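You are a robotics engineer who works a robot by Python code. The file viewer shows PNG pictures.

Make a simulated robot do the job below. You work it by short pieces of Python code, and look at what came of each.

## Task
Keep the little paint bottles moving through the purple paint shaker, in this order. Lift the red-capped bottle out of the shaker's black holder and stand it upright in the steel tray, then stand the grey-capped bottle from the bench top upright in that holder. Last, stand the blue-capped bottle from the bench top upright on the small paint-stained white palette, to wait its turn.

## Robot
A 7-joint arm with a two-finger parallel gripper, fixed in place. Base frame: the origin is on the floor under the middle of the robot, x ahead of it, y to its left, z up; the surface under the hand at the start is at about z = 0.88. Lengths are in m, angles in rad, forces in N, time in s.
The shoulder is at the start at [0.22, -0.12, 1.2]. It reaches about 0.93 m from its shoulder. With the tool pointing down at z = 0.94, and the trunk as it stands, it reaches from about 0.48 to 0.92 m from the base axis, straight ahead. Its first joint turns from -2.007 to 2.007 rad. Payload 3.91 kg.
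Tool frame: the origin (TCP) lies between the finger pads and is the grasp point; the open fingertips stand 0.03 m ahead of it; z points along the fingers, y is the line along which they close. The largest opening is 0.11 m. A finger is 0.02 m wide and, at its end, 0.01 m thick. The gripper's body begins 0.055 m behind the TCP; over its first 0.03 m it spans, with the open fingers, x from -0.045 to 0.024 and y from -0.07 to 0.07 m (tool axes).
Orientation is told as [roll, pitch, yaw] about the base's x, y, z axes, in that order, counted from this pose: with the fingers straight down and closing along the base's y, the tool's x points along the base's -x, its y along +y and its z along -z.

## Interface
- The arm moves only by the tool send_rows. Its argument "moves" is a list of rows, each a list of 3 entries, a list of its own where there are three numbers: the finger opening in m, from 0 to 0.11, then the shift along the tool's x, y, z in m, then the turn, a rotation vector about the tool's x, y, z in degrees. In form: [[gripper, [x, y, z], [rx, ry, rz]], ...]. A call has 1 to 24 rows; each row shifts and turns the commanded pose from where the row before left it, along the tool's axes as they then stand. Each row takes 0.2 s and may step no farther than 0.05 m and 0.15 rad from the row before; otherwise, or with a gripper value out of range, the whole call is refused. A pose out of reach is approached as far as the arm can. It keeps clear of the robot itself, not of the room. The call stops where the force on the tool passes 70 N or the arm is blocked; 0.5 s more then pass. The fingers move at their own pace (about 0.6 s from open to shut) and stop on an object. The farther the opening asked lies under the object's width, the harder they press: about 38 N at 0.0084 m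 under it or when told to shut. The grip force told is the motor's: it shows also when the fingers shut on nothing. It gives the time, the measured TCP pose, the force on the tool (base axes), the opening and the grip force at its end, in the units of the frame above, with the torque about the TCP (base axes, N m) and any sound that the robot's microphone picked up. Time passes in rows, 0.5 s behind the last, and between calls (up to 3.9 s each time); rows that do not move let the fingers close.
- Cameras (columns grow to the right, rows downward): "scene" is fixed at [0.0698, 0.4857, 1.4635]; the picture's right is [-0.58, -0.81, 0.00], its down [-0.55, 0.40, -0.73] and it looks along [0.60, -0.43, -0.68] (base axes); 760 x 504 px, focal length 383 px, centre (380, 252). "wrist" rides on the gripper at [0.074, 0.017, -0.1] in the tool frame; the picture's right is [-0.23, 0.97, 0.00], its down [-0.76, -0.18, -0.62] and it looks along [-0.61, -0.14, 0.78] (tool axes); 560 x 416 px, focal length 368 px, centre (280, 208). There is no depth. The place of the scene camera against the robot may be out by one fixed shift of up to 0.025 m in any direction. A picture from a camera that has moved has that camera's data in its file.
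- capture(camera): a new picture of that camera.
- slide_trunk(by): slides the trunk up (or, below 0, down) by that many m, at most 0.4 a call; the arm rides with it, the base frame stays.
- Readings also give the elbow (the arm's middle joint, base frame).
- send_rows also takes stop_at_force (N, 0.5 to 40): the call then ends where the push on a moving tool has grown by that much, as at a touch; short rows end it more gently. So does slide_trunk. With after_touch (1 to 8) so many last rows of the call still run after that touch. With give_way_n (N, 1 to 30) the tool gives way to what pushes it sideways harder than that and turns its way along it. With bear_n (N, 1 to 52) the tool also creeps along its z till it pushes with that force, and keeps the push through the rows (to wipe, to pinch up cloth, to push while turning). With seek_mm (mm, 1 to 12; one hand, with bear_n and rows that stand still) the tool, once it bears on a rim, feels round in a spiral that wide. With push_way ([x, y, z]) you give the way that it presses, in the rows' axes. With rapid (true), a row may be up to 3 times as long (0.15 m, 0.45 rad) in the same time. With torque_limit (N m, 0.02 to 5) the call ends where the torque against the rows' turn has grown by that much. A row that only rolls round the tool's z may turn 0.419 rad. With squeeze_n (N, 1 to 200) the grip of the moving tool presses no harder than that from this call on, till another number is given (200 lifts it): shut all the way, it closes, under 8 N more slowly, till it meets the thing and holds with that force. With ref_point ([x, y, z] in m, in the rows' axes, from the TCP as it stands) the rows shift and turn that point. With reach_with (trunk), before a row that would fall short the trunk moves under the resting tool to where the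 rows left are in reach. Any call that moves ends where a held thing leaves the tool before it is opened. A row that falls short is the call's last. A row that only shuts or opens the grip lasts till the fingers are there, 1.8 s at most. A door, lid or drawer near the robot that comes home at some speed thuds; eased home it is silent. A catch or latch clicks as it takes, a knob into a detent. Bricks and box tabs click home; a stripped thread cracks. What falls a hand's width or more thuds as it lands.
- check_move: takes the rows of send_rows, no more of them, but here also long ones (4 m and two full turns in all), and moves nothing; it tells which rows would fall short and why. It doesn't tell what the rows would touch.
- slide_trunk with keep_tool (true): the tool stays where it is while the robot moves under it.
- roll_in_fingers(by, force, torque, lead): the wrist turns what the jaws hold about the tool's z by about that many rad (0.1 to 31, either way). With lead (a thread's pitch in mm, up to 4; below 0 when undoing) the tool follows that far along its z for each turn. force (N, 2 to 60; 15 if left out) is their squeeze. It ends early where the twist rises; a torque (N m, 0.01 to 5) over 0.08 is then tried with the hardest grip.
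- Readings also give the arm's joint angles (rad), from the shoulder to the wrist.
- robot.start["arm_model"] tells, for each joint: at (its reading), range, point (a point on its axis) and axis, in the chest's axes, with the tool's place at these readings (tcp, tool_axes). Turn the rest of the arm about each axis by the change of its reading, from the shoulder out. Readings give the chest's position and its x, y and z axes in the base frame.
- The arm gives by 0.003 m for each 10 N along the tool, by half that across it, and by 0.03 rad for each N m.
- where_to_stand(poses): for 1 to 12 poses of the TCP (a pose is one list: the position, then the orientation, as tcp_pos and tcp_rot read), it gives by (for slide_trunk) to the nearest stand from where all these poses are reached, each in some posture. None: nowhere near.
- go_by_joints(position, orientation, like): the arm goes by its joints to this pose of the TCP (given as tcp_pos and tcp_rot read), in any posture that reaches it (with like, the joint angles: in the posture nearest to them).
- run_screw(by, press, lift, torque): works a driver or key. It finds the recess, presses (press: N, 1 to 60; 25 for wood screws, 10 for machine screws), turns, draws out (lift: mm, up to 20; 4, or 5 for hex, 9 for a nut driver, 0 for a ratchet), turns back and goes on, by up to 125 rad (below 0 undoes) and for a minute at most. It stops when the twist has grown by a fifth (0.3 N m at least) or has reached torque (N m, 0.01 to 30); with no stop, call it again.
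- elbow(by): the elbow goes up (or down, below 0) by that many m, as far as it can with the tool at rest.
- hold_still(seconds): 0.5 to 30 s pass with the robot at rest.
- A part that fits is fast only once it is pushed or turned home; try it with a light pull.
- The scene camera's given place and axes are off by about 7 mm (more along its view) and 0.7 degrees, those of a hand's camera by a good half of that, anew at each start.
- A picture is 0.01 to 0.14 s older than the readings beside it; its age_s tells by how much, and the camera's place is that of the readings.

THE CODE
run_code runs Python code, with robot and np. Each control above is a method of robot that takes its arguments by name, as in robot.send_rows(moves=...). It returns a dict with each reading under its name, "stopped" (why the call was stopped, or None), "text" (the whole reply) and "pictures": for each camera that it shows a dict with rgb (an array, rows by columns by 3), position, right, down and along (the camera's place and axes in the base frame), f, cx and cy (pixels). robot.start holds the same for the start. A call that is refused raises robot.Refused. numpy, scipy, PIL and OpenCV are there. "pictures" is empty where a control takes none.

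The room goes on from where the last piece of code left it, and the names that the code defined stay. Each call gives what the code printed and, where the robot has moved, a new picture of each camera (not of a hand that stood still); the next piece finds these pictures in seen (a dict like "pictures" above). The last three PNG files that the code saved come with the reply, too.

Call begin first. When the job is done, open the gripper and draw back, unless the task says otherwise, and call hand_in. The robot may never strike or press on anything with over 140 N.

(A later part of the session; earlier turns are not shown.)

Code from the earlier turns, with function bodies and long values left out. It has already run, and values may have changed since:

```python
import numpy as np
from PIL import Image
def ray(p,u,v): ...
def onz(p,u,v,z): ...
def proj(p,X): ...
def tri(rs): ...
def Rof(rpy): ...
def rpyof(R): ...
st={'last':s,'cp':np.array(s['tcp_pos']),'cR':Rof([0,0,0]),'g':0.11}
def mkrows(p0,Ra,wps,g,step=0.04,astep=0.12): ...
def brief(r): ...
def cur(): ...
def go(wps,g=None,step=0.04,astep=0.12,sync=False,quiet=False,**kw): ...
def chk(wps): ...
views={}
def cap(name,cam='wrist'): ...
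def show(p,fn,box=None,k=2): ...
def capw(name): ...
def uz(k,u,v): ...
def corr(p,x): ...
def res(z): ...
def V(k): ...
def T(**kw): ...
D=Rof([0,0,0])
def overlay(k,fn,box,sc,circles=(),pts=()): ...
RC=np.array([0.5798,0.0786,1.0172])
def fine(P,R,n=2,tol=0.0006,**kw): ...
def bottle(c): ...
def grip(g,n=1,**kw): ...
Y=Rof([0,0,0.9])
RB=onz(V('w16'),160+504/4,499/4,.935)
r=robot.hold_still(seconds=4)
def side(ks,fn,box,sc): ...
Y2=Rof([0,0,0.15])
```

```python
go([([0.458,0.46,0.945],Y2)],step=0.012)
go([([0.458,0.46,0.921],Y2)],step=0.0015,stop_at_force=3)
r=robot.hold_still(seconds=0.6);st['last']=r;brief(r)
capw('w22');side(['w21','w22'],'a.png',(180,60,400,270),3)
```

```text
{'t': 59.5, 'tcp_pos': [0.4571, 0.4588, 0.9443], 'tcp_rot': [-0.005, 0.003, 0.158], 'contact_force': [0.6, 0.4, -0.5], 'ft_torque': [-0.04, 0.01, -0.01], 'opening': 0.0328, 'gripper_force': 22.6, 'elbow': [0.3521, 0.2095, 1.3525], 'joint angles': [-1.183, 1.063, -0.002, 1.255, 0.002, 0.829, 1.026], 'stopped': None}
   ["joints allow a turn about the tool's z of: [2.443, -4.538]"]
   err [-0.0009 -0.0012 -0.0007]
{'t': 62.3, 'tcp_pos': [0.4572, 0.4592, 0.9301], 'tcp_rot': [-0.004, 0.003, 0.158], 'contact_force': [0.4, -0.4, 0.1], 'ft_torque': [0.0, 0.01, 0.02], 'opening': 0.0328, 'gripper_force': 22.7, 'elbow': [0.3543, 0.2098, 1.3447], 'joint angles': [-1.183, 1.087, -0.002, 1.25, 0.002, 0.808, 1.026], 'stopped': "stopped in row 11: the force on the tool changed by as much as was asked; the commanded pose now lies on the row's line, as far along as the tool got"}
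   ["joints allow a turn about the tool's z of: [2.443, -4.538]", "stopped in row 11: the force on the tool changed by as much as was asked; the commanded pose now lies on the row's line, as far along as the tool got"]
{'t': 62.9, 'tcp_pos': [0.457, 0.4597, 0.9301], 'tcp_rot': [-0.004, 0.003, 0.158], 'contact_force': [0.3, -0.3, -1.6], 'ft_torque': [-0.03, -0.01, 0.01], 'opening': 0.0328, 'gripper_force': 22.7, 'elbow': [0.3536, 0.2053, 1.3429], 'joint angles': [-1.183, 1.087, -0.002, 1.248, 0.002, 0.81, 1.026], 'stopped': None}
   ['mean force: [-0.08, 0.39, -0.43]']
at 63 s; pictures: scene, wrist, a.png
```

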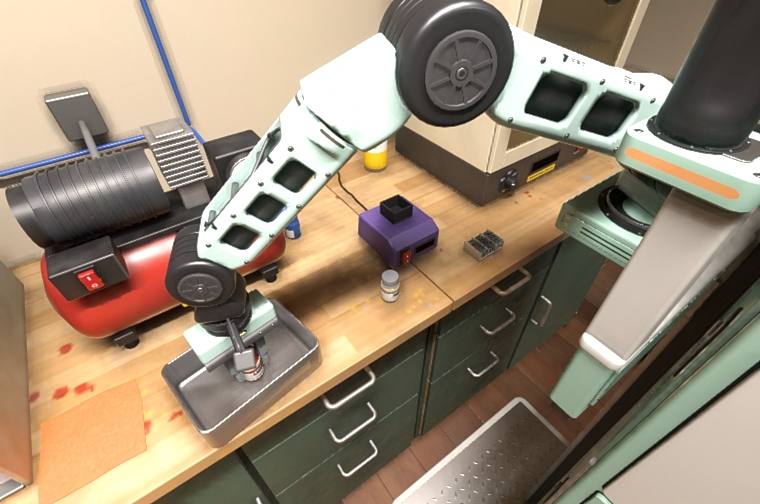

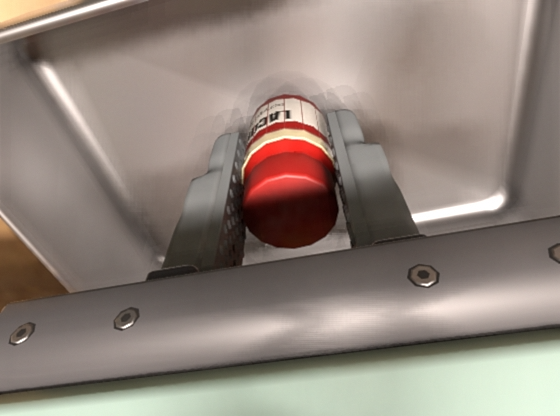

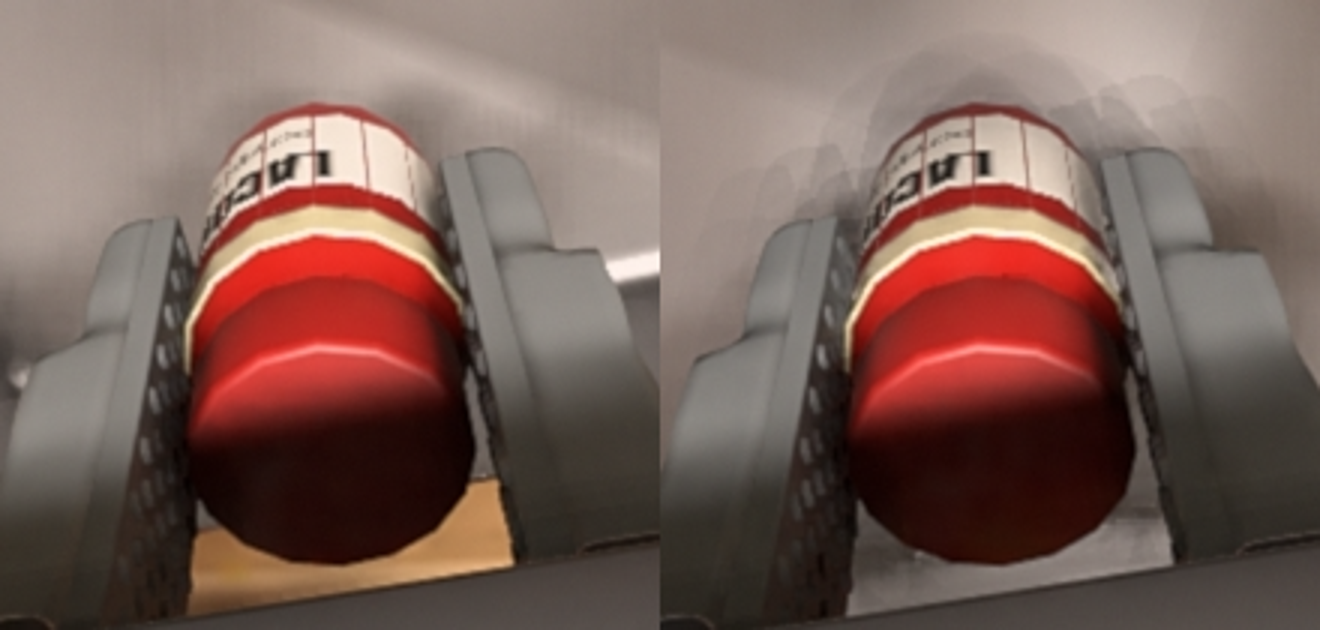

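```python
def nudge(d,**kw):
    R=st['cR'];v=R.T@np.array(d,float)
    rows=[[st['g'],[float(x) for x in v],[0,0,0]]]+[[st['g'],[0,0,0],[0,0,0]]]*3
    r=robot.send_rows(moves=rows,**kw);st['last']=r;st['cp']=st['cp']+np.array(d);brief(r);return r
r=nudge([0,0,-0.0008])
print([k for k in r if 'mean' in k])
```

```text
{'t': 63.8, 'tcp_pos': [0.4571, 0.4595, 0.93], 'tcp_rot': [-0.002, 0.003, 0.156], 'contact_force': [-0.3, 0.2, 0.7], 'ft_torque': [0.07, 0.04, -0.02], 'opening': 0.0328, 'gripper_force': 22.5, 'elbow': [0.3552, 0.21, 1.344], 'joint angles': [-1.183, 1.087, -0.002, 1.25, 0.003, 0.808, 1.026], 'stopped': None}
   ['mean force: [0.05, 0.87, 1.53]', "joints allow a turn about the tool's z of: [2.443, -4.538]"]
['mean force']
at 64 s; pictures: scene, wrist
```

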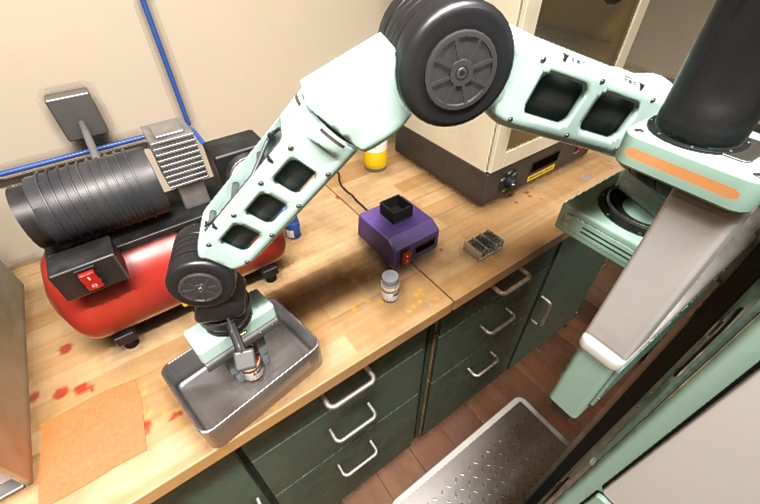

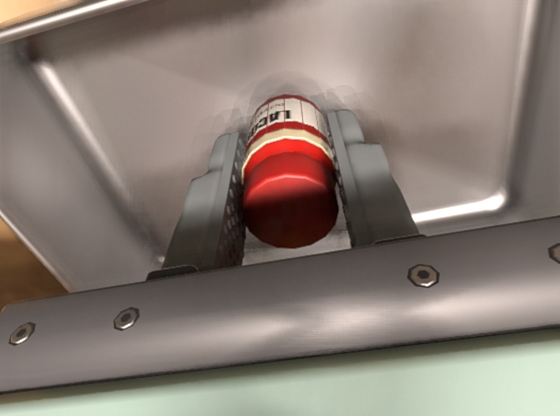

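```python
grip(0.06,4)
p=st['cp']
go([([p[0],p[1],1.03],Y2)],step=0.015)
capw('w23');show(views['w23'],'a.png')
G=np.array([0.4600,0.1822,0.935])
go([([0.45,0.40,1.04],D),([0.45,0.22,1.04],D),([G[0],G[1],0.995],D)],step=0.03)
capw('w24');overlay('w24','b.png',(160,0,440,240),4,bottle(G))
```

```text
{'t': 65.2, 'tcp_pos': [0.457, 0.4581, 0.9296], 'tcp_rot': [-0.004, 0.003, 0.156], 'contact_force': [0.7, -0.7, -0.1], 'ft_torque': [0.0, 0.01, -0.03], 'opening': 0.0599, 'gripper_force': 0.0, 'elbow': [0.3558, 0.2086, 1.3439], 'joint angles': [-1.182, 1.087, -0.002, 1.251, 0.003, 0.806, 1.025], 'stopped': None}
   ['mean force: [0.06, 0.23, 0.59]', "joints allow a turn about the tool's z of: [2.443, -4.538]"]
{'t': 67.1, 'tcp_pos': [0.4576, 0.4608, 1.0301], 'tcp_rot': [-0.003, 0.003, 0.144], 'contact_force': [-0.6, 0.5, -0.2], 'ft_torque': [0.0, 0.02, 0.01], 'opening': 0.0599, 'gripper_force': 0.1, 'elbow': [0.3421, 0.1814, 1.3984], 'joint angles': [-1.183, 0.925, -0.003, 1.257, 0.005, 0.962, 1.031], 'stopped': None}
   ["joints allow a turn about the tool's z of: [2.269, -4.538]"]
   err [0.0004 0.0016 0.0001]
{'t': 69.8, 'tcp_pos': [0.4581, 0.1805, 0.9957], 'tcp_rot': [0.0, -0.002, -0.005], 'contact_force': [-0.5, 0.4, -0.3], 'ft_torque': [-0.02, 0.0, 0.0], 'opening': 0.0599, 'gripper_force': 0.2, 'elbow': [0.3597, 0.0613, 1.5068], 'joint angles': [-0.927, 0.546, -0.028, 2.243, 0.035, 0.353, 0.874], 'stopped': None}
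   ["joints allow a turn about the tool's z of: [2.967, -5.061]"]
   err [-0.0019 -0.0017  0.0007]
at 70 s; pictures: scene, wrist, a.png, b.png
```

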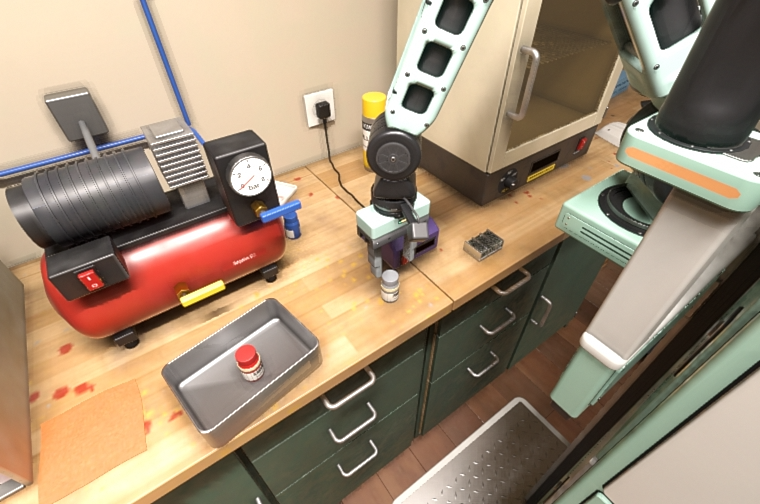

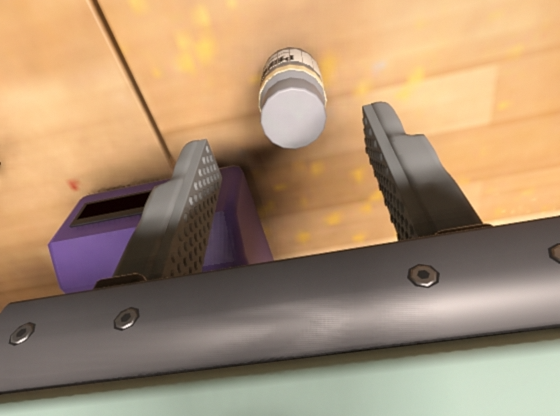

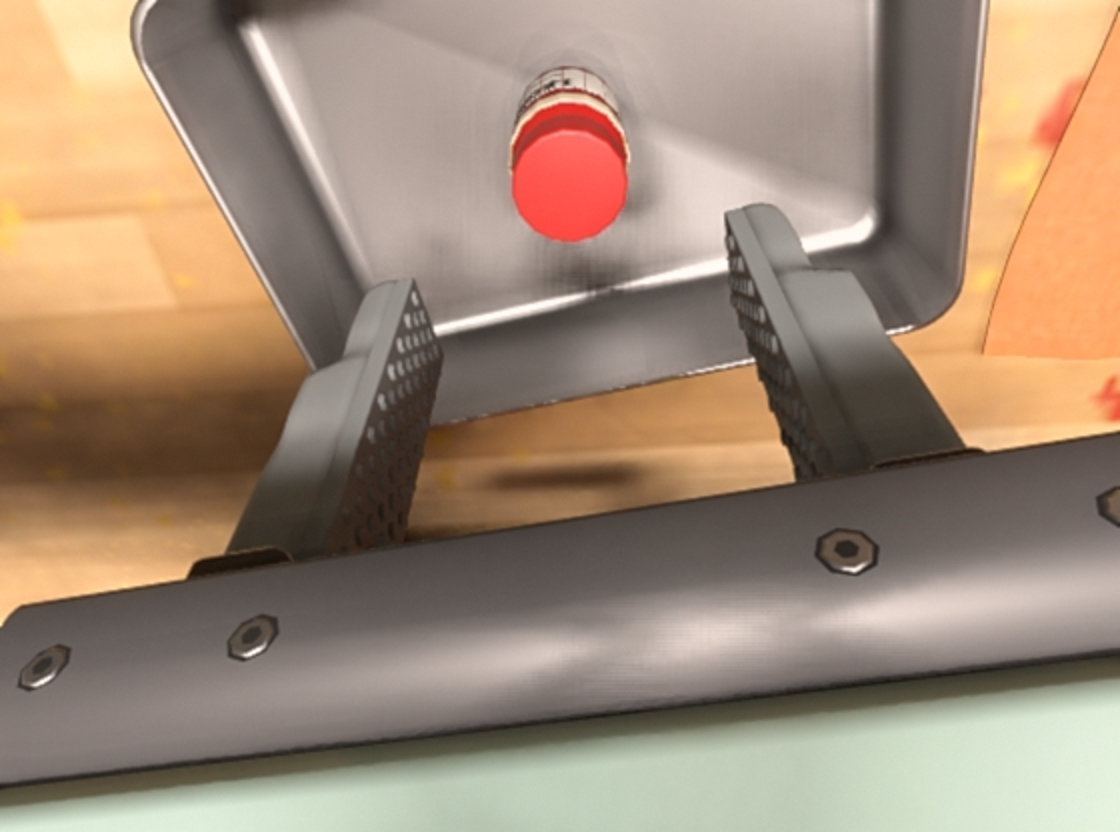

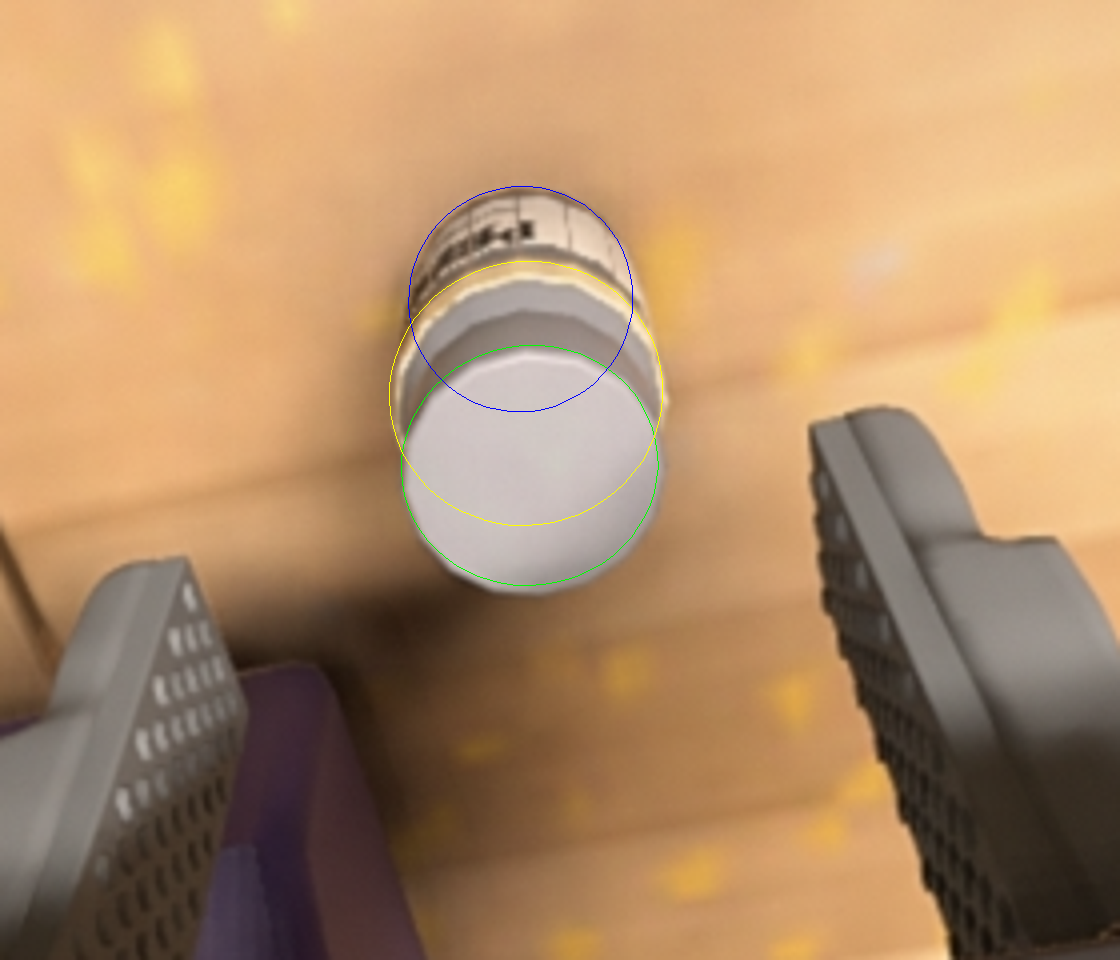

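```python
G=onz(V('w24'),160+533/4,472/4,.935);print(G)
go([([G[0],G[1],0.97],D),([G[0],G[1],0.9355],D)],sync=True,step=0.012,stop_at_force=8)
capw('w25');overlay('w25','a.png',(160,40,440,280),4,bottle(G))
p,R=cur();print('bottle in tool',R.T@(G-p))
```

```text
[0.4601 0.1826 0.935 ]
{'t': 72.6, 'tcp_pos': [0.4598, 0.1822, 0.9353], 'tcp_rot': [-0.003, -0.002, 0.003], 'contact_force': [0.0, -0.5, 0.3], 'ft_torque': [-0.02, 0.03, 0.0], 'opening': 0.0599, 'gripper_force': 0.0, 'elbow': [0.3905, 0.0978, 1.4618], 'joint angles': [-0.918, 0.71, -0.017, 2.218, 0.038, 0.215, 0.864], 'stopped': None}
   ["joints allow a turn about the tool's z of: [2.793, -5.061]"]
   err [-0.0003 -0.0004 -0.0002]
bottle in tool [-0.0003  0.0004  0.0003]
at 73 s; pictures: scene, wrist, a.png
```

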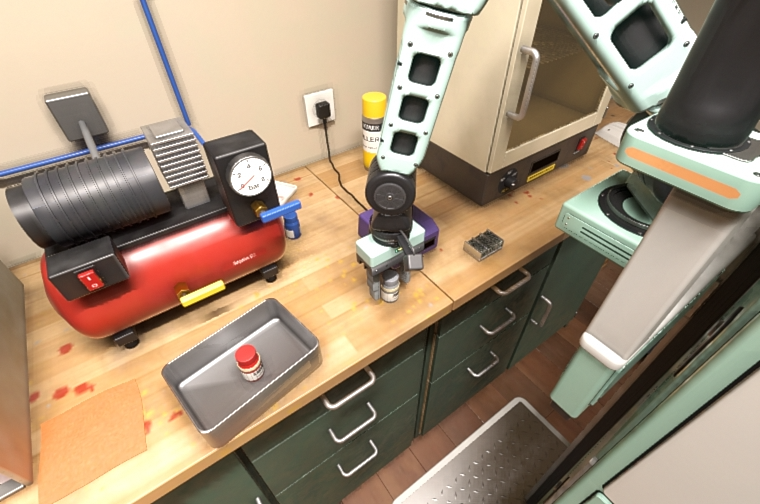

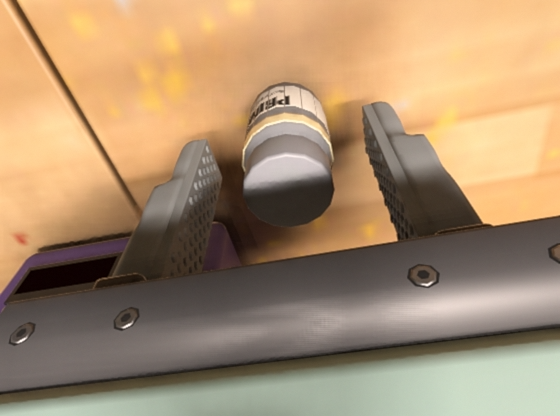

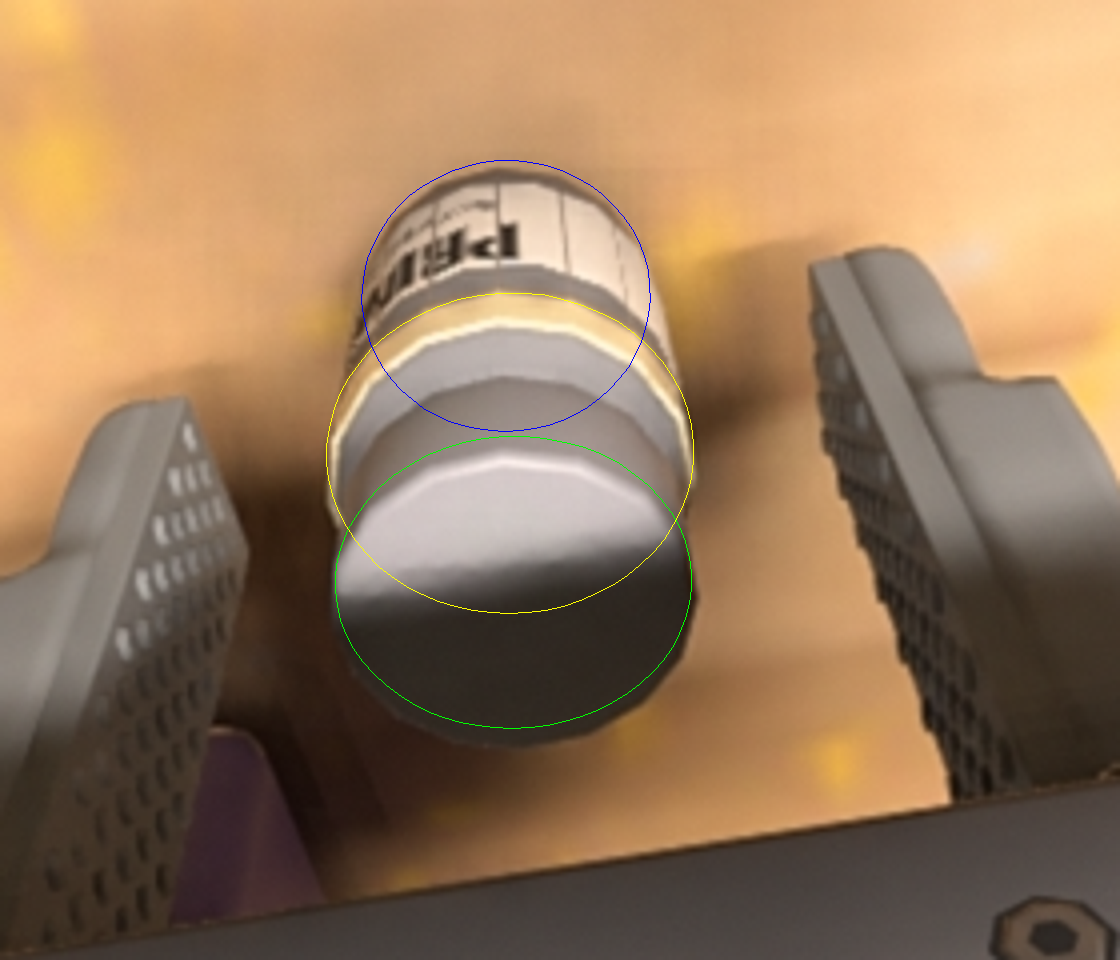

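```python
go([([G[0]+0.0008,G[1],0.935],D)],quiet=True)
grip(0.0,3,squeeze_n=25)
capw('w26')
p=st['cp'];go([([p[0],p[1],0.947],D)],step=0.006)
capw('w27')
r=robot.hold_still(seconds=4);st['last']=r;brief(r)
capw('w28')
side(['w26','w27','w28'],'a.png',(210,60,380,260),3)
```

```text
{'t': 75.1, 'tcp_pos': [0.4617, 0.1825, 0.9357], 'tcp_rot': [-0.003, 0.004, 0.001], 'contact_force': [-0.1, -1.0, 0.4], 'ft_torque': [-0.02, -0.01, 0.0], 'opening': 0.0332, 'gripper_force': 22.0, 'elbow': [0.3912, 0.1009, 1.4613], 'joint angles': [-0.911, 0.712, -0.012, 2.213, 0.04, 0.22, 0.86], 'stopped': None}
   ['mean force: [-0.09, 0.03, 0.02]', "joints allow a turn about the tool's z of: [2.793, -5.061]"]
{'t': 76.0, 'tcp_pos': [0.461, 0.1831, 0.9461], 'tcp_rot': [-0.003, 0.004, 0.001], 'contact_force': [0.1, 0.8, -0.1], 'ft_torque': [0.04, -0.04, -0.04], 'opening': 0.0332, 'gripper_force': 21.8, 'elbow': [0.383, 0.0932, 1.4712], 'joint angles': [-0.913, 0.684, -0.016, 2.215, 0.04, 0.248, 0.86], 'stopped': None}
   ["joints allow a turn about the tool's z of: [2.793, -5.061]"]
   err [ 0.0001  0.0005 -0.0009]
{'t': 80.0, 'tcp_pos': [0.4609, 0.1831, 0.946], 'tcp_rot': [-0.003, 0.004, 0.001], 'contact_force': [-0.2, 0.2, -0.1], 'ft_torque': [0.01, 0.0, 0.0], 'opening': 0.0332, 'gripper_force': 22.6, 'elbow': [0.383, 0.0932, 1.4712], 'joint angles': [-0.913, 0.684, -0.016, 2.215, 0.04, 0.248, 0.86], 'stopped': None}
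   ['mean force: [0.1, 0.01, -0.49]']
at 80 s; pictures: scene, wrist, a.png
```

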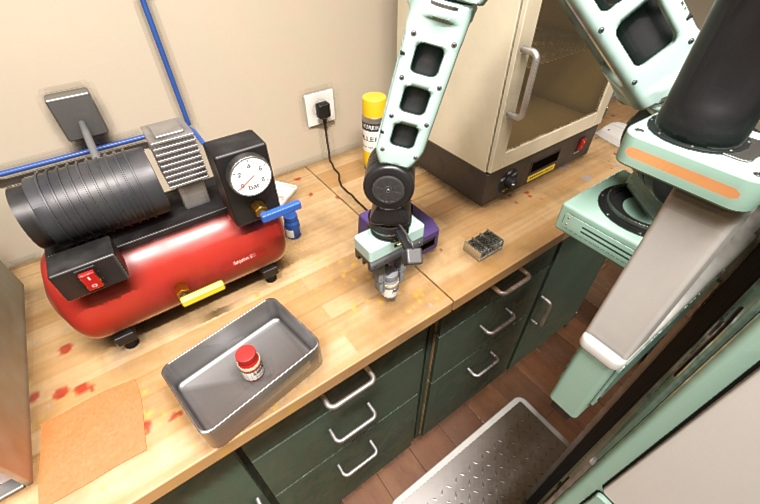

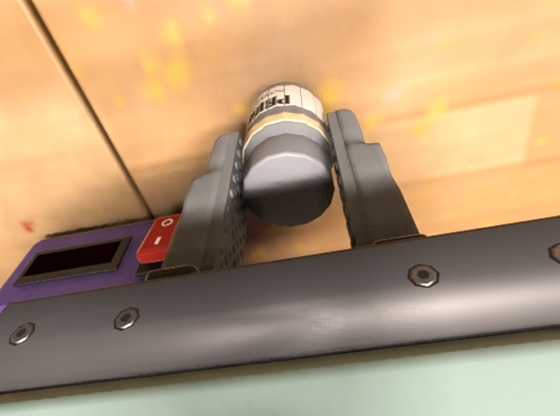

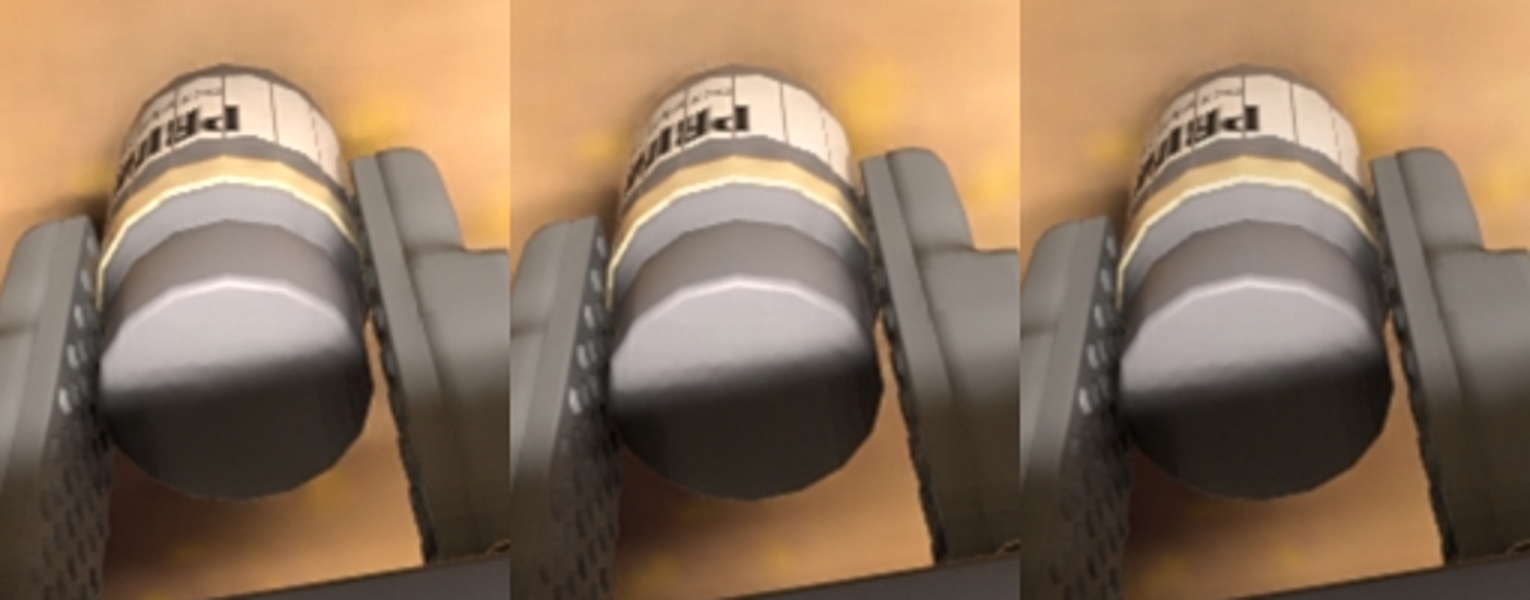

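```python
H=np.array([0.5798,0.0790,0.984])
p=st['cp']
go([([p[0],p[1],1.07],D),([H[0],H[1],1.07],D),([H[0],H[1],1.053],D)],step=0.015)
capw('w29')
Hc=[np.array([x,y,0.984]) for x in (0.5555,0.604) for y in (0.055,0.1027)]
p,R=cur()
overlay('w29','a.png',(160,0,440,240),4,[(p+R@np.array([0,0,0.0]),.015,'lime'),(p+R@np.array([0,0,0.0585]),.0165,'blue')],[(c,'red') for c in Hc])
show(cap('s5','scene'),'b.png',(350,130,450,250),9)
```

```text
{'t': 84.9, 'tcp_pos': [0.5815, 0.0815, 1.0527], 'tcp_rot': [-0.001, 0.004, 0.001], 'contact_force': [0.3, -0.4, -0.8], 'ft_torque': [0.0, 0.0, 0.01], 'opening': 0.0332, 'gripper_force': 22.6, 'elbow': [0.3924, -0.0121, 1.5244], 'joint angles': [-0.56, 0.457, -0.063, 2.128, 0.049, 0.56, 0.461], 'stopped': None}
   ["joints allow a turn about the tool's z of: [3.491, -4.538]"]
   err [ 0.0017  0.0025 -0.0003]
at 85 s; pictures: scene, wrist, a.png, b.png
```

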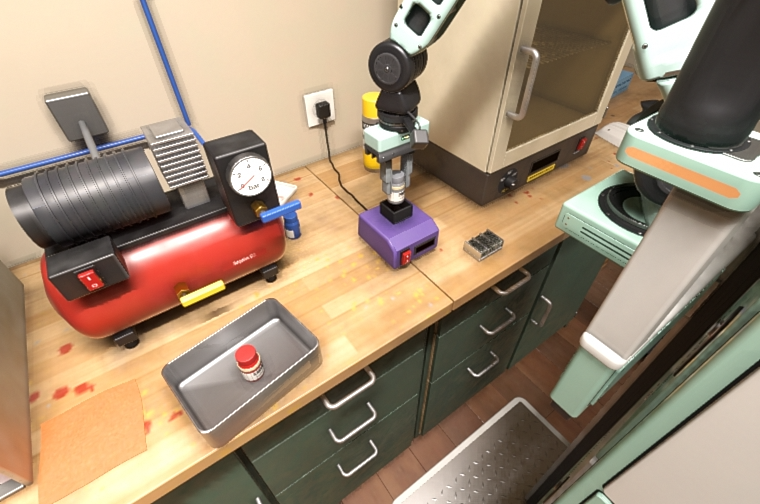

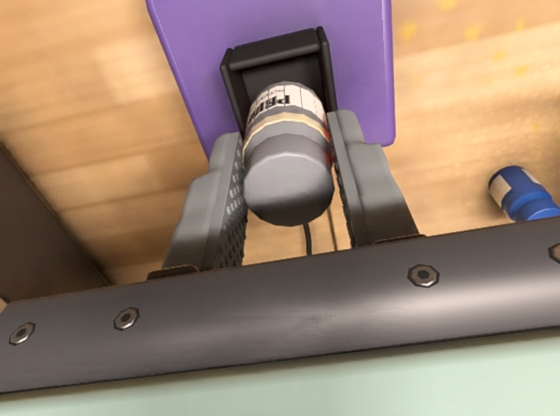

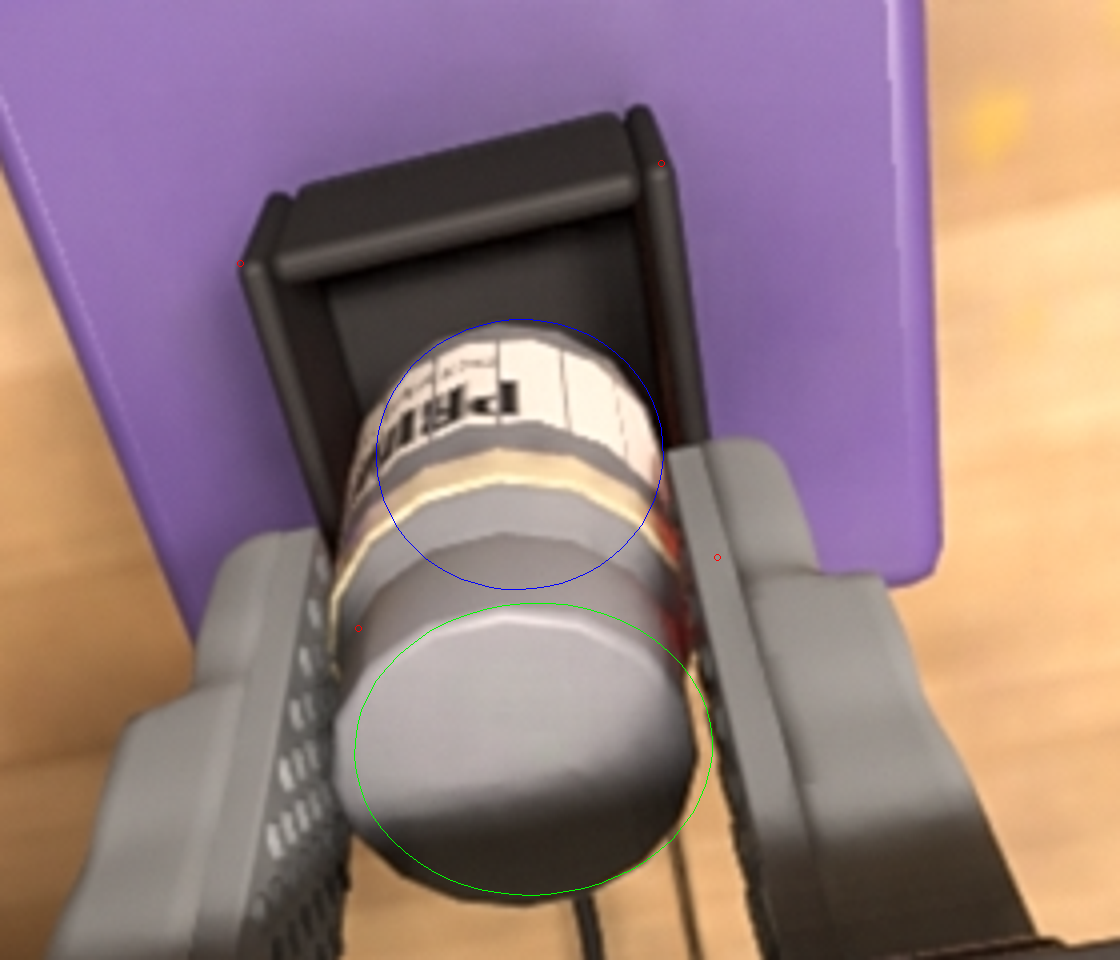

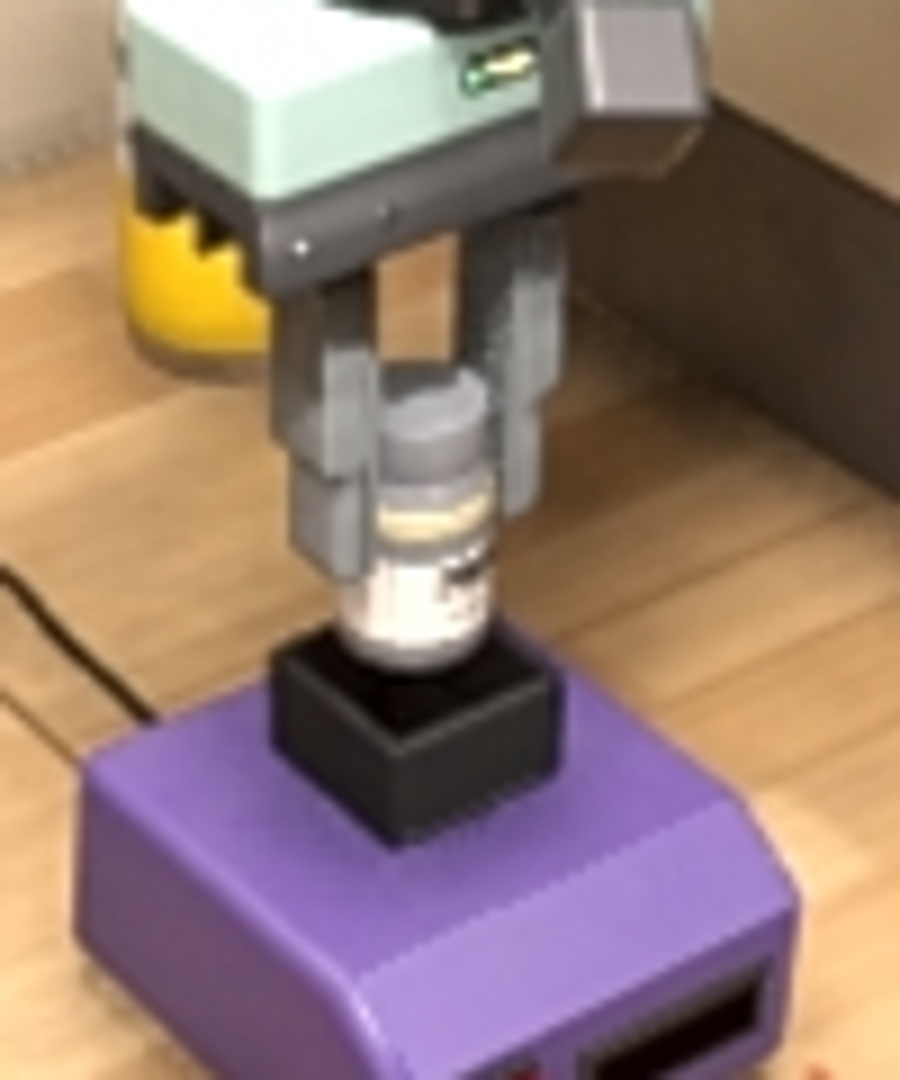

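```python
x,y=H[0]-0.001,H[1]-0.001
go([([x,y,1.049],D)],step=0.002)
go([([x,y,1.011],D)],step=0.002,stop_at_force=3)
capw('w30');show(views['w30'],'a.png',(160,20,440,260),4)
show(cap('s6','scene'),'b.png',(350,130,450,250),9)
```

```text
{'t': 86.0, 'tcp_pos': [0.5798, 0.0791, 1.0492], 'tcp_rot': [-0.001, 0.004, 0.001], 'contact_force': [-0.2, -0.5, -1.1], 'ft_torque': [-0.02, 0.0, 0.0], 'opening': 0.0332, 'gripper_force': 22.8, 'elbow': [0.3939, -0.0161, 1.5266], 'joint angles': [-0.559, 0.461, -0.061, 2.138, 0.051, 0.548, 0.459], 'stopped': None}
   ["joints allow a turn about the tool's z of: [3.491, -4.538]"]
   err [0.001  0.0011 0.0002]
{'t': 90.0, 'tcp_pos': [0.5798, 0.0794, 1.0174], 'tcp_rot': [-0.001, 0.004, 0.001], 'contact_force': [-0.3, 0.3, 0.2], 'ft_torque': [0.04, -0.02, 0.02], 'opening': 0.0332, 'gripper_force': 22.3, 'elbow': [0.4157, -0.004, 1.5098], 'joint angles': [-0.552, 0.532, -0.052, 2.147, 0.058, 0.466, 0.452], 'stopped': "stopped in row 17: the force on the tool changed by as much as was asked; the commanded pose now lies on the row's line, as far along as the tool got"}
   ["joints allow a turn about the tool's z of: [3.491, -4.538]", "stopped in row 17: the force on the tool changed by as much as was asked; the commanded pose now lies on the row's line, as far along as the tool got"]
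at 90 s; pictures: scene, wrist, a.png, b.png
```

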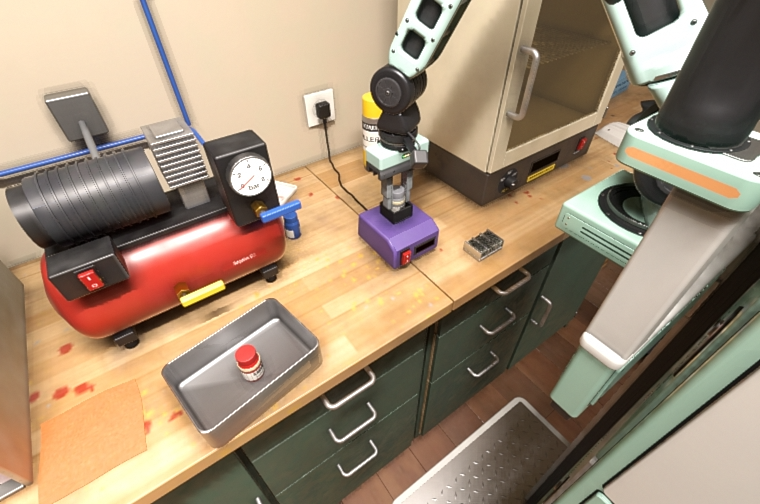

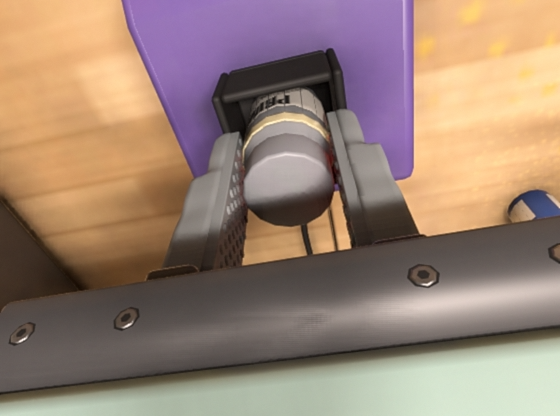

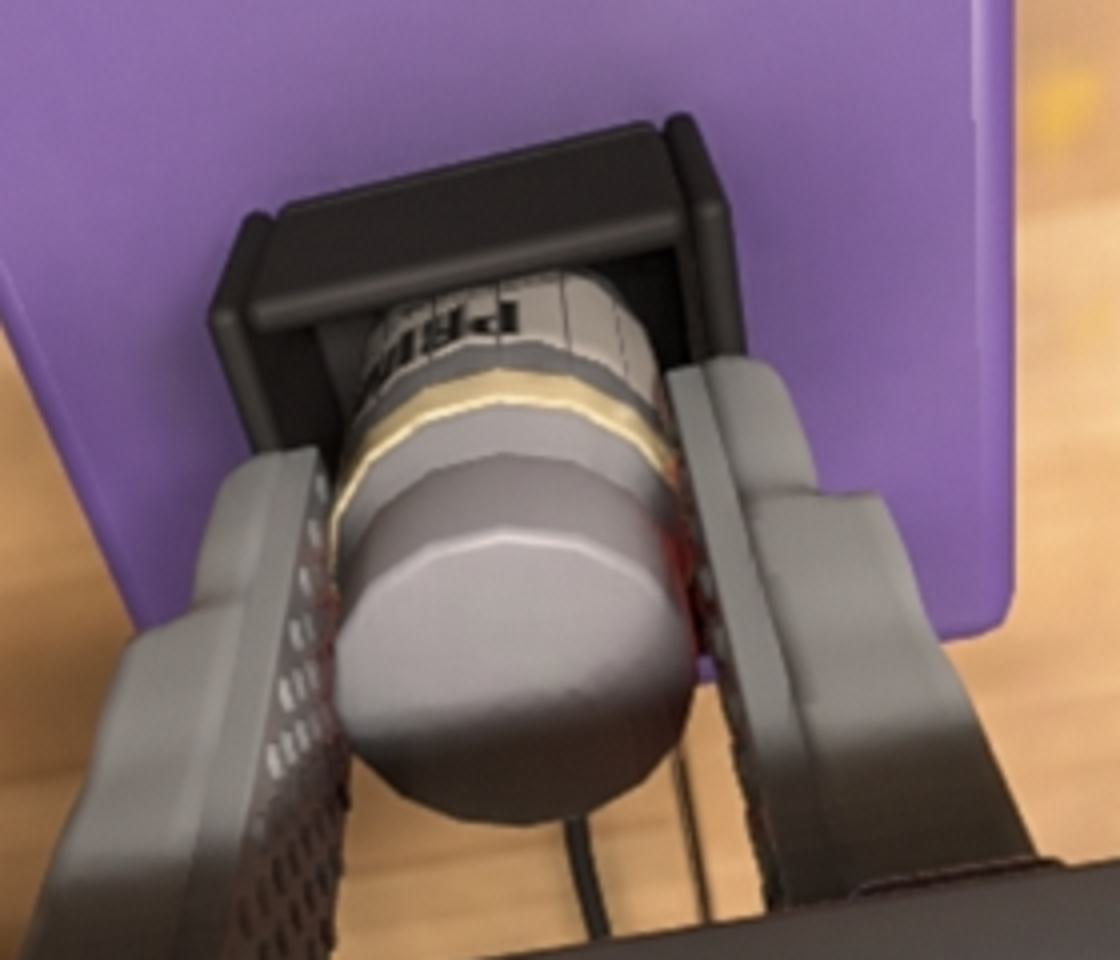

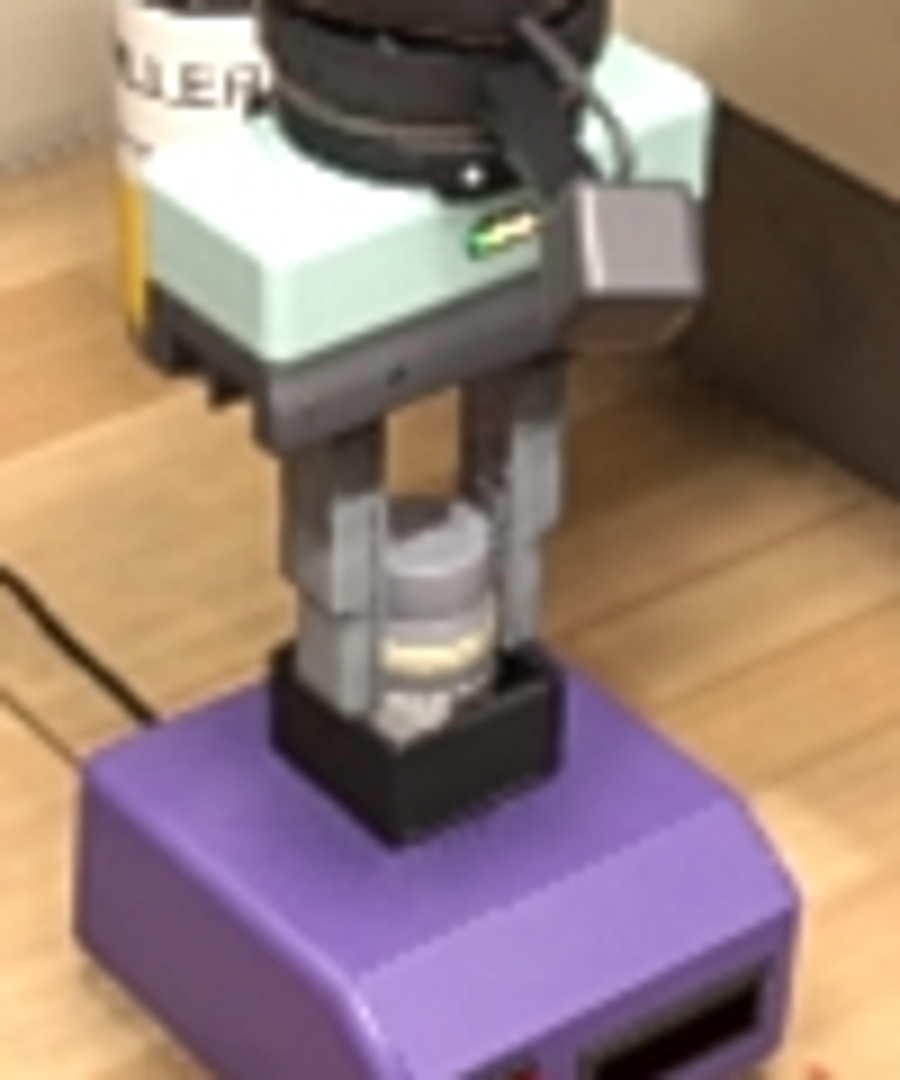

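```python
nudge([0,0,-0.0004])
grip(0.06,4)
p=st['cp'];go([([p[0],p[1],1.08],D)],step=0.012)
capw('w31');overlay('w31','a.png',(180,0,420,240),4,bottle(RC))
go([([0.60,0.10,1.13],D)])
capw('w32')
side(['s1'],'b.png',(350,160,450,280),8)
show(cap('s7','scene'),'c.png',(350,160,450,280),8)
```

```text
{'t': 90.8, 'tcp_pos': [0.5798, 0.0794, 1.0174], 'tcp_rot': [-0.001, 0.004, 0.001], 'contact_force': [-0.6, 0.1, -0.2], 'ft_torque': [0.04, 0.01, -0.03], 'opening': 0.0332, 'gripper_force': 22.4, 'elbow': [0.4157, -0.004, 1.5098], 'joint angles': [-0.552, 0.532, -0.052, 2.147, 0.058, 0.468, 0.452], 'stopped': None}
   ['mean force: [0.18, 0.2, -0.46]', "joints allow a turn about the tool's z of: [3.491, -4.538]"]
{'t': 92.2, 'tcp_pos': [0.5792, 0.0794, 1.017], 'tcp_rot': [-0.001, 0.004, 0.001], 'contact_force': [-1.2, 0.1, 0.5], 'ft_torque': [0.0, -0.02, -0.01], 'opening': 0.06, 'gripper_force': 0.0, 'elbow': [0.4157, -0.004, 1.5098], 'joint angles': [-0.552, 0.534, -0.052, 2.147, 0.058, 0.466, 0.452], 'stopped': None}
   ['mean force: [-0.1, -0.38, 0.53]', "joints allow a turn about the tool's z of: [3.491, -4.538]"]
{'t': 93.8, 'tcp_pos': [0.5802, 0.0797, 1.0805], 'tcp_rot': [-0.001, -0.009, 0.002], 'contact_force': [1.2, 0.2, 0.4], 'ft_torque': [0.0, 0.01, -0.02], 'opening': 0.06, 'gripper_force': 0.0, 'elbow': [0.3711, -0.0241, 1.537], 'joint angles': [-0.567, 0.389, -0.068, 2.128, 0.037, 0.618, 0.471], 'stopped': None}
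   ["joints allow a turn about the tool's z of: [3.316, -4.538]"]
   err [0.0004 0.0003 0.0005]
{'t': 94.7, 'tcp_pos': [0.5991, 0.102, 1.1304], 'tcp_rot': [-0.001, -0.008, 0.002], 'contact_force': [-0.2, 0.8, 0.2], 'ft_torque': [-0.03, 0.02, -0.04], 'opening': 0.06, 'gripper_force': 0.1, 'elbow': [0.3608, -0.0304, 1.5453], 'joint angles': [-0.586, 0.354, -0.068, 1.988, 0.028, 0.794, 0.503], 'stopped': None}
   ["joints allow a turn about the tool's z of: [3.142, -4.538]"]
   err [-0.0009  0.002   0.0004]
at 95 s; pictures: scene, wrist, a.png, b.png, c.png
```

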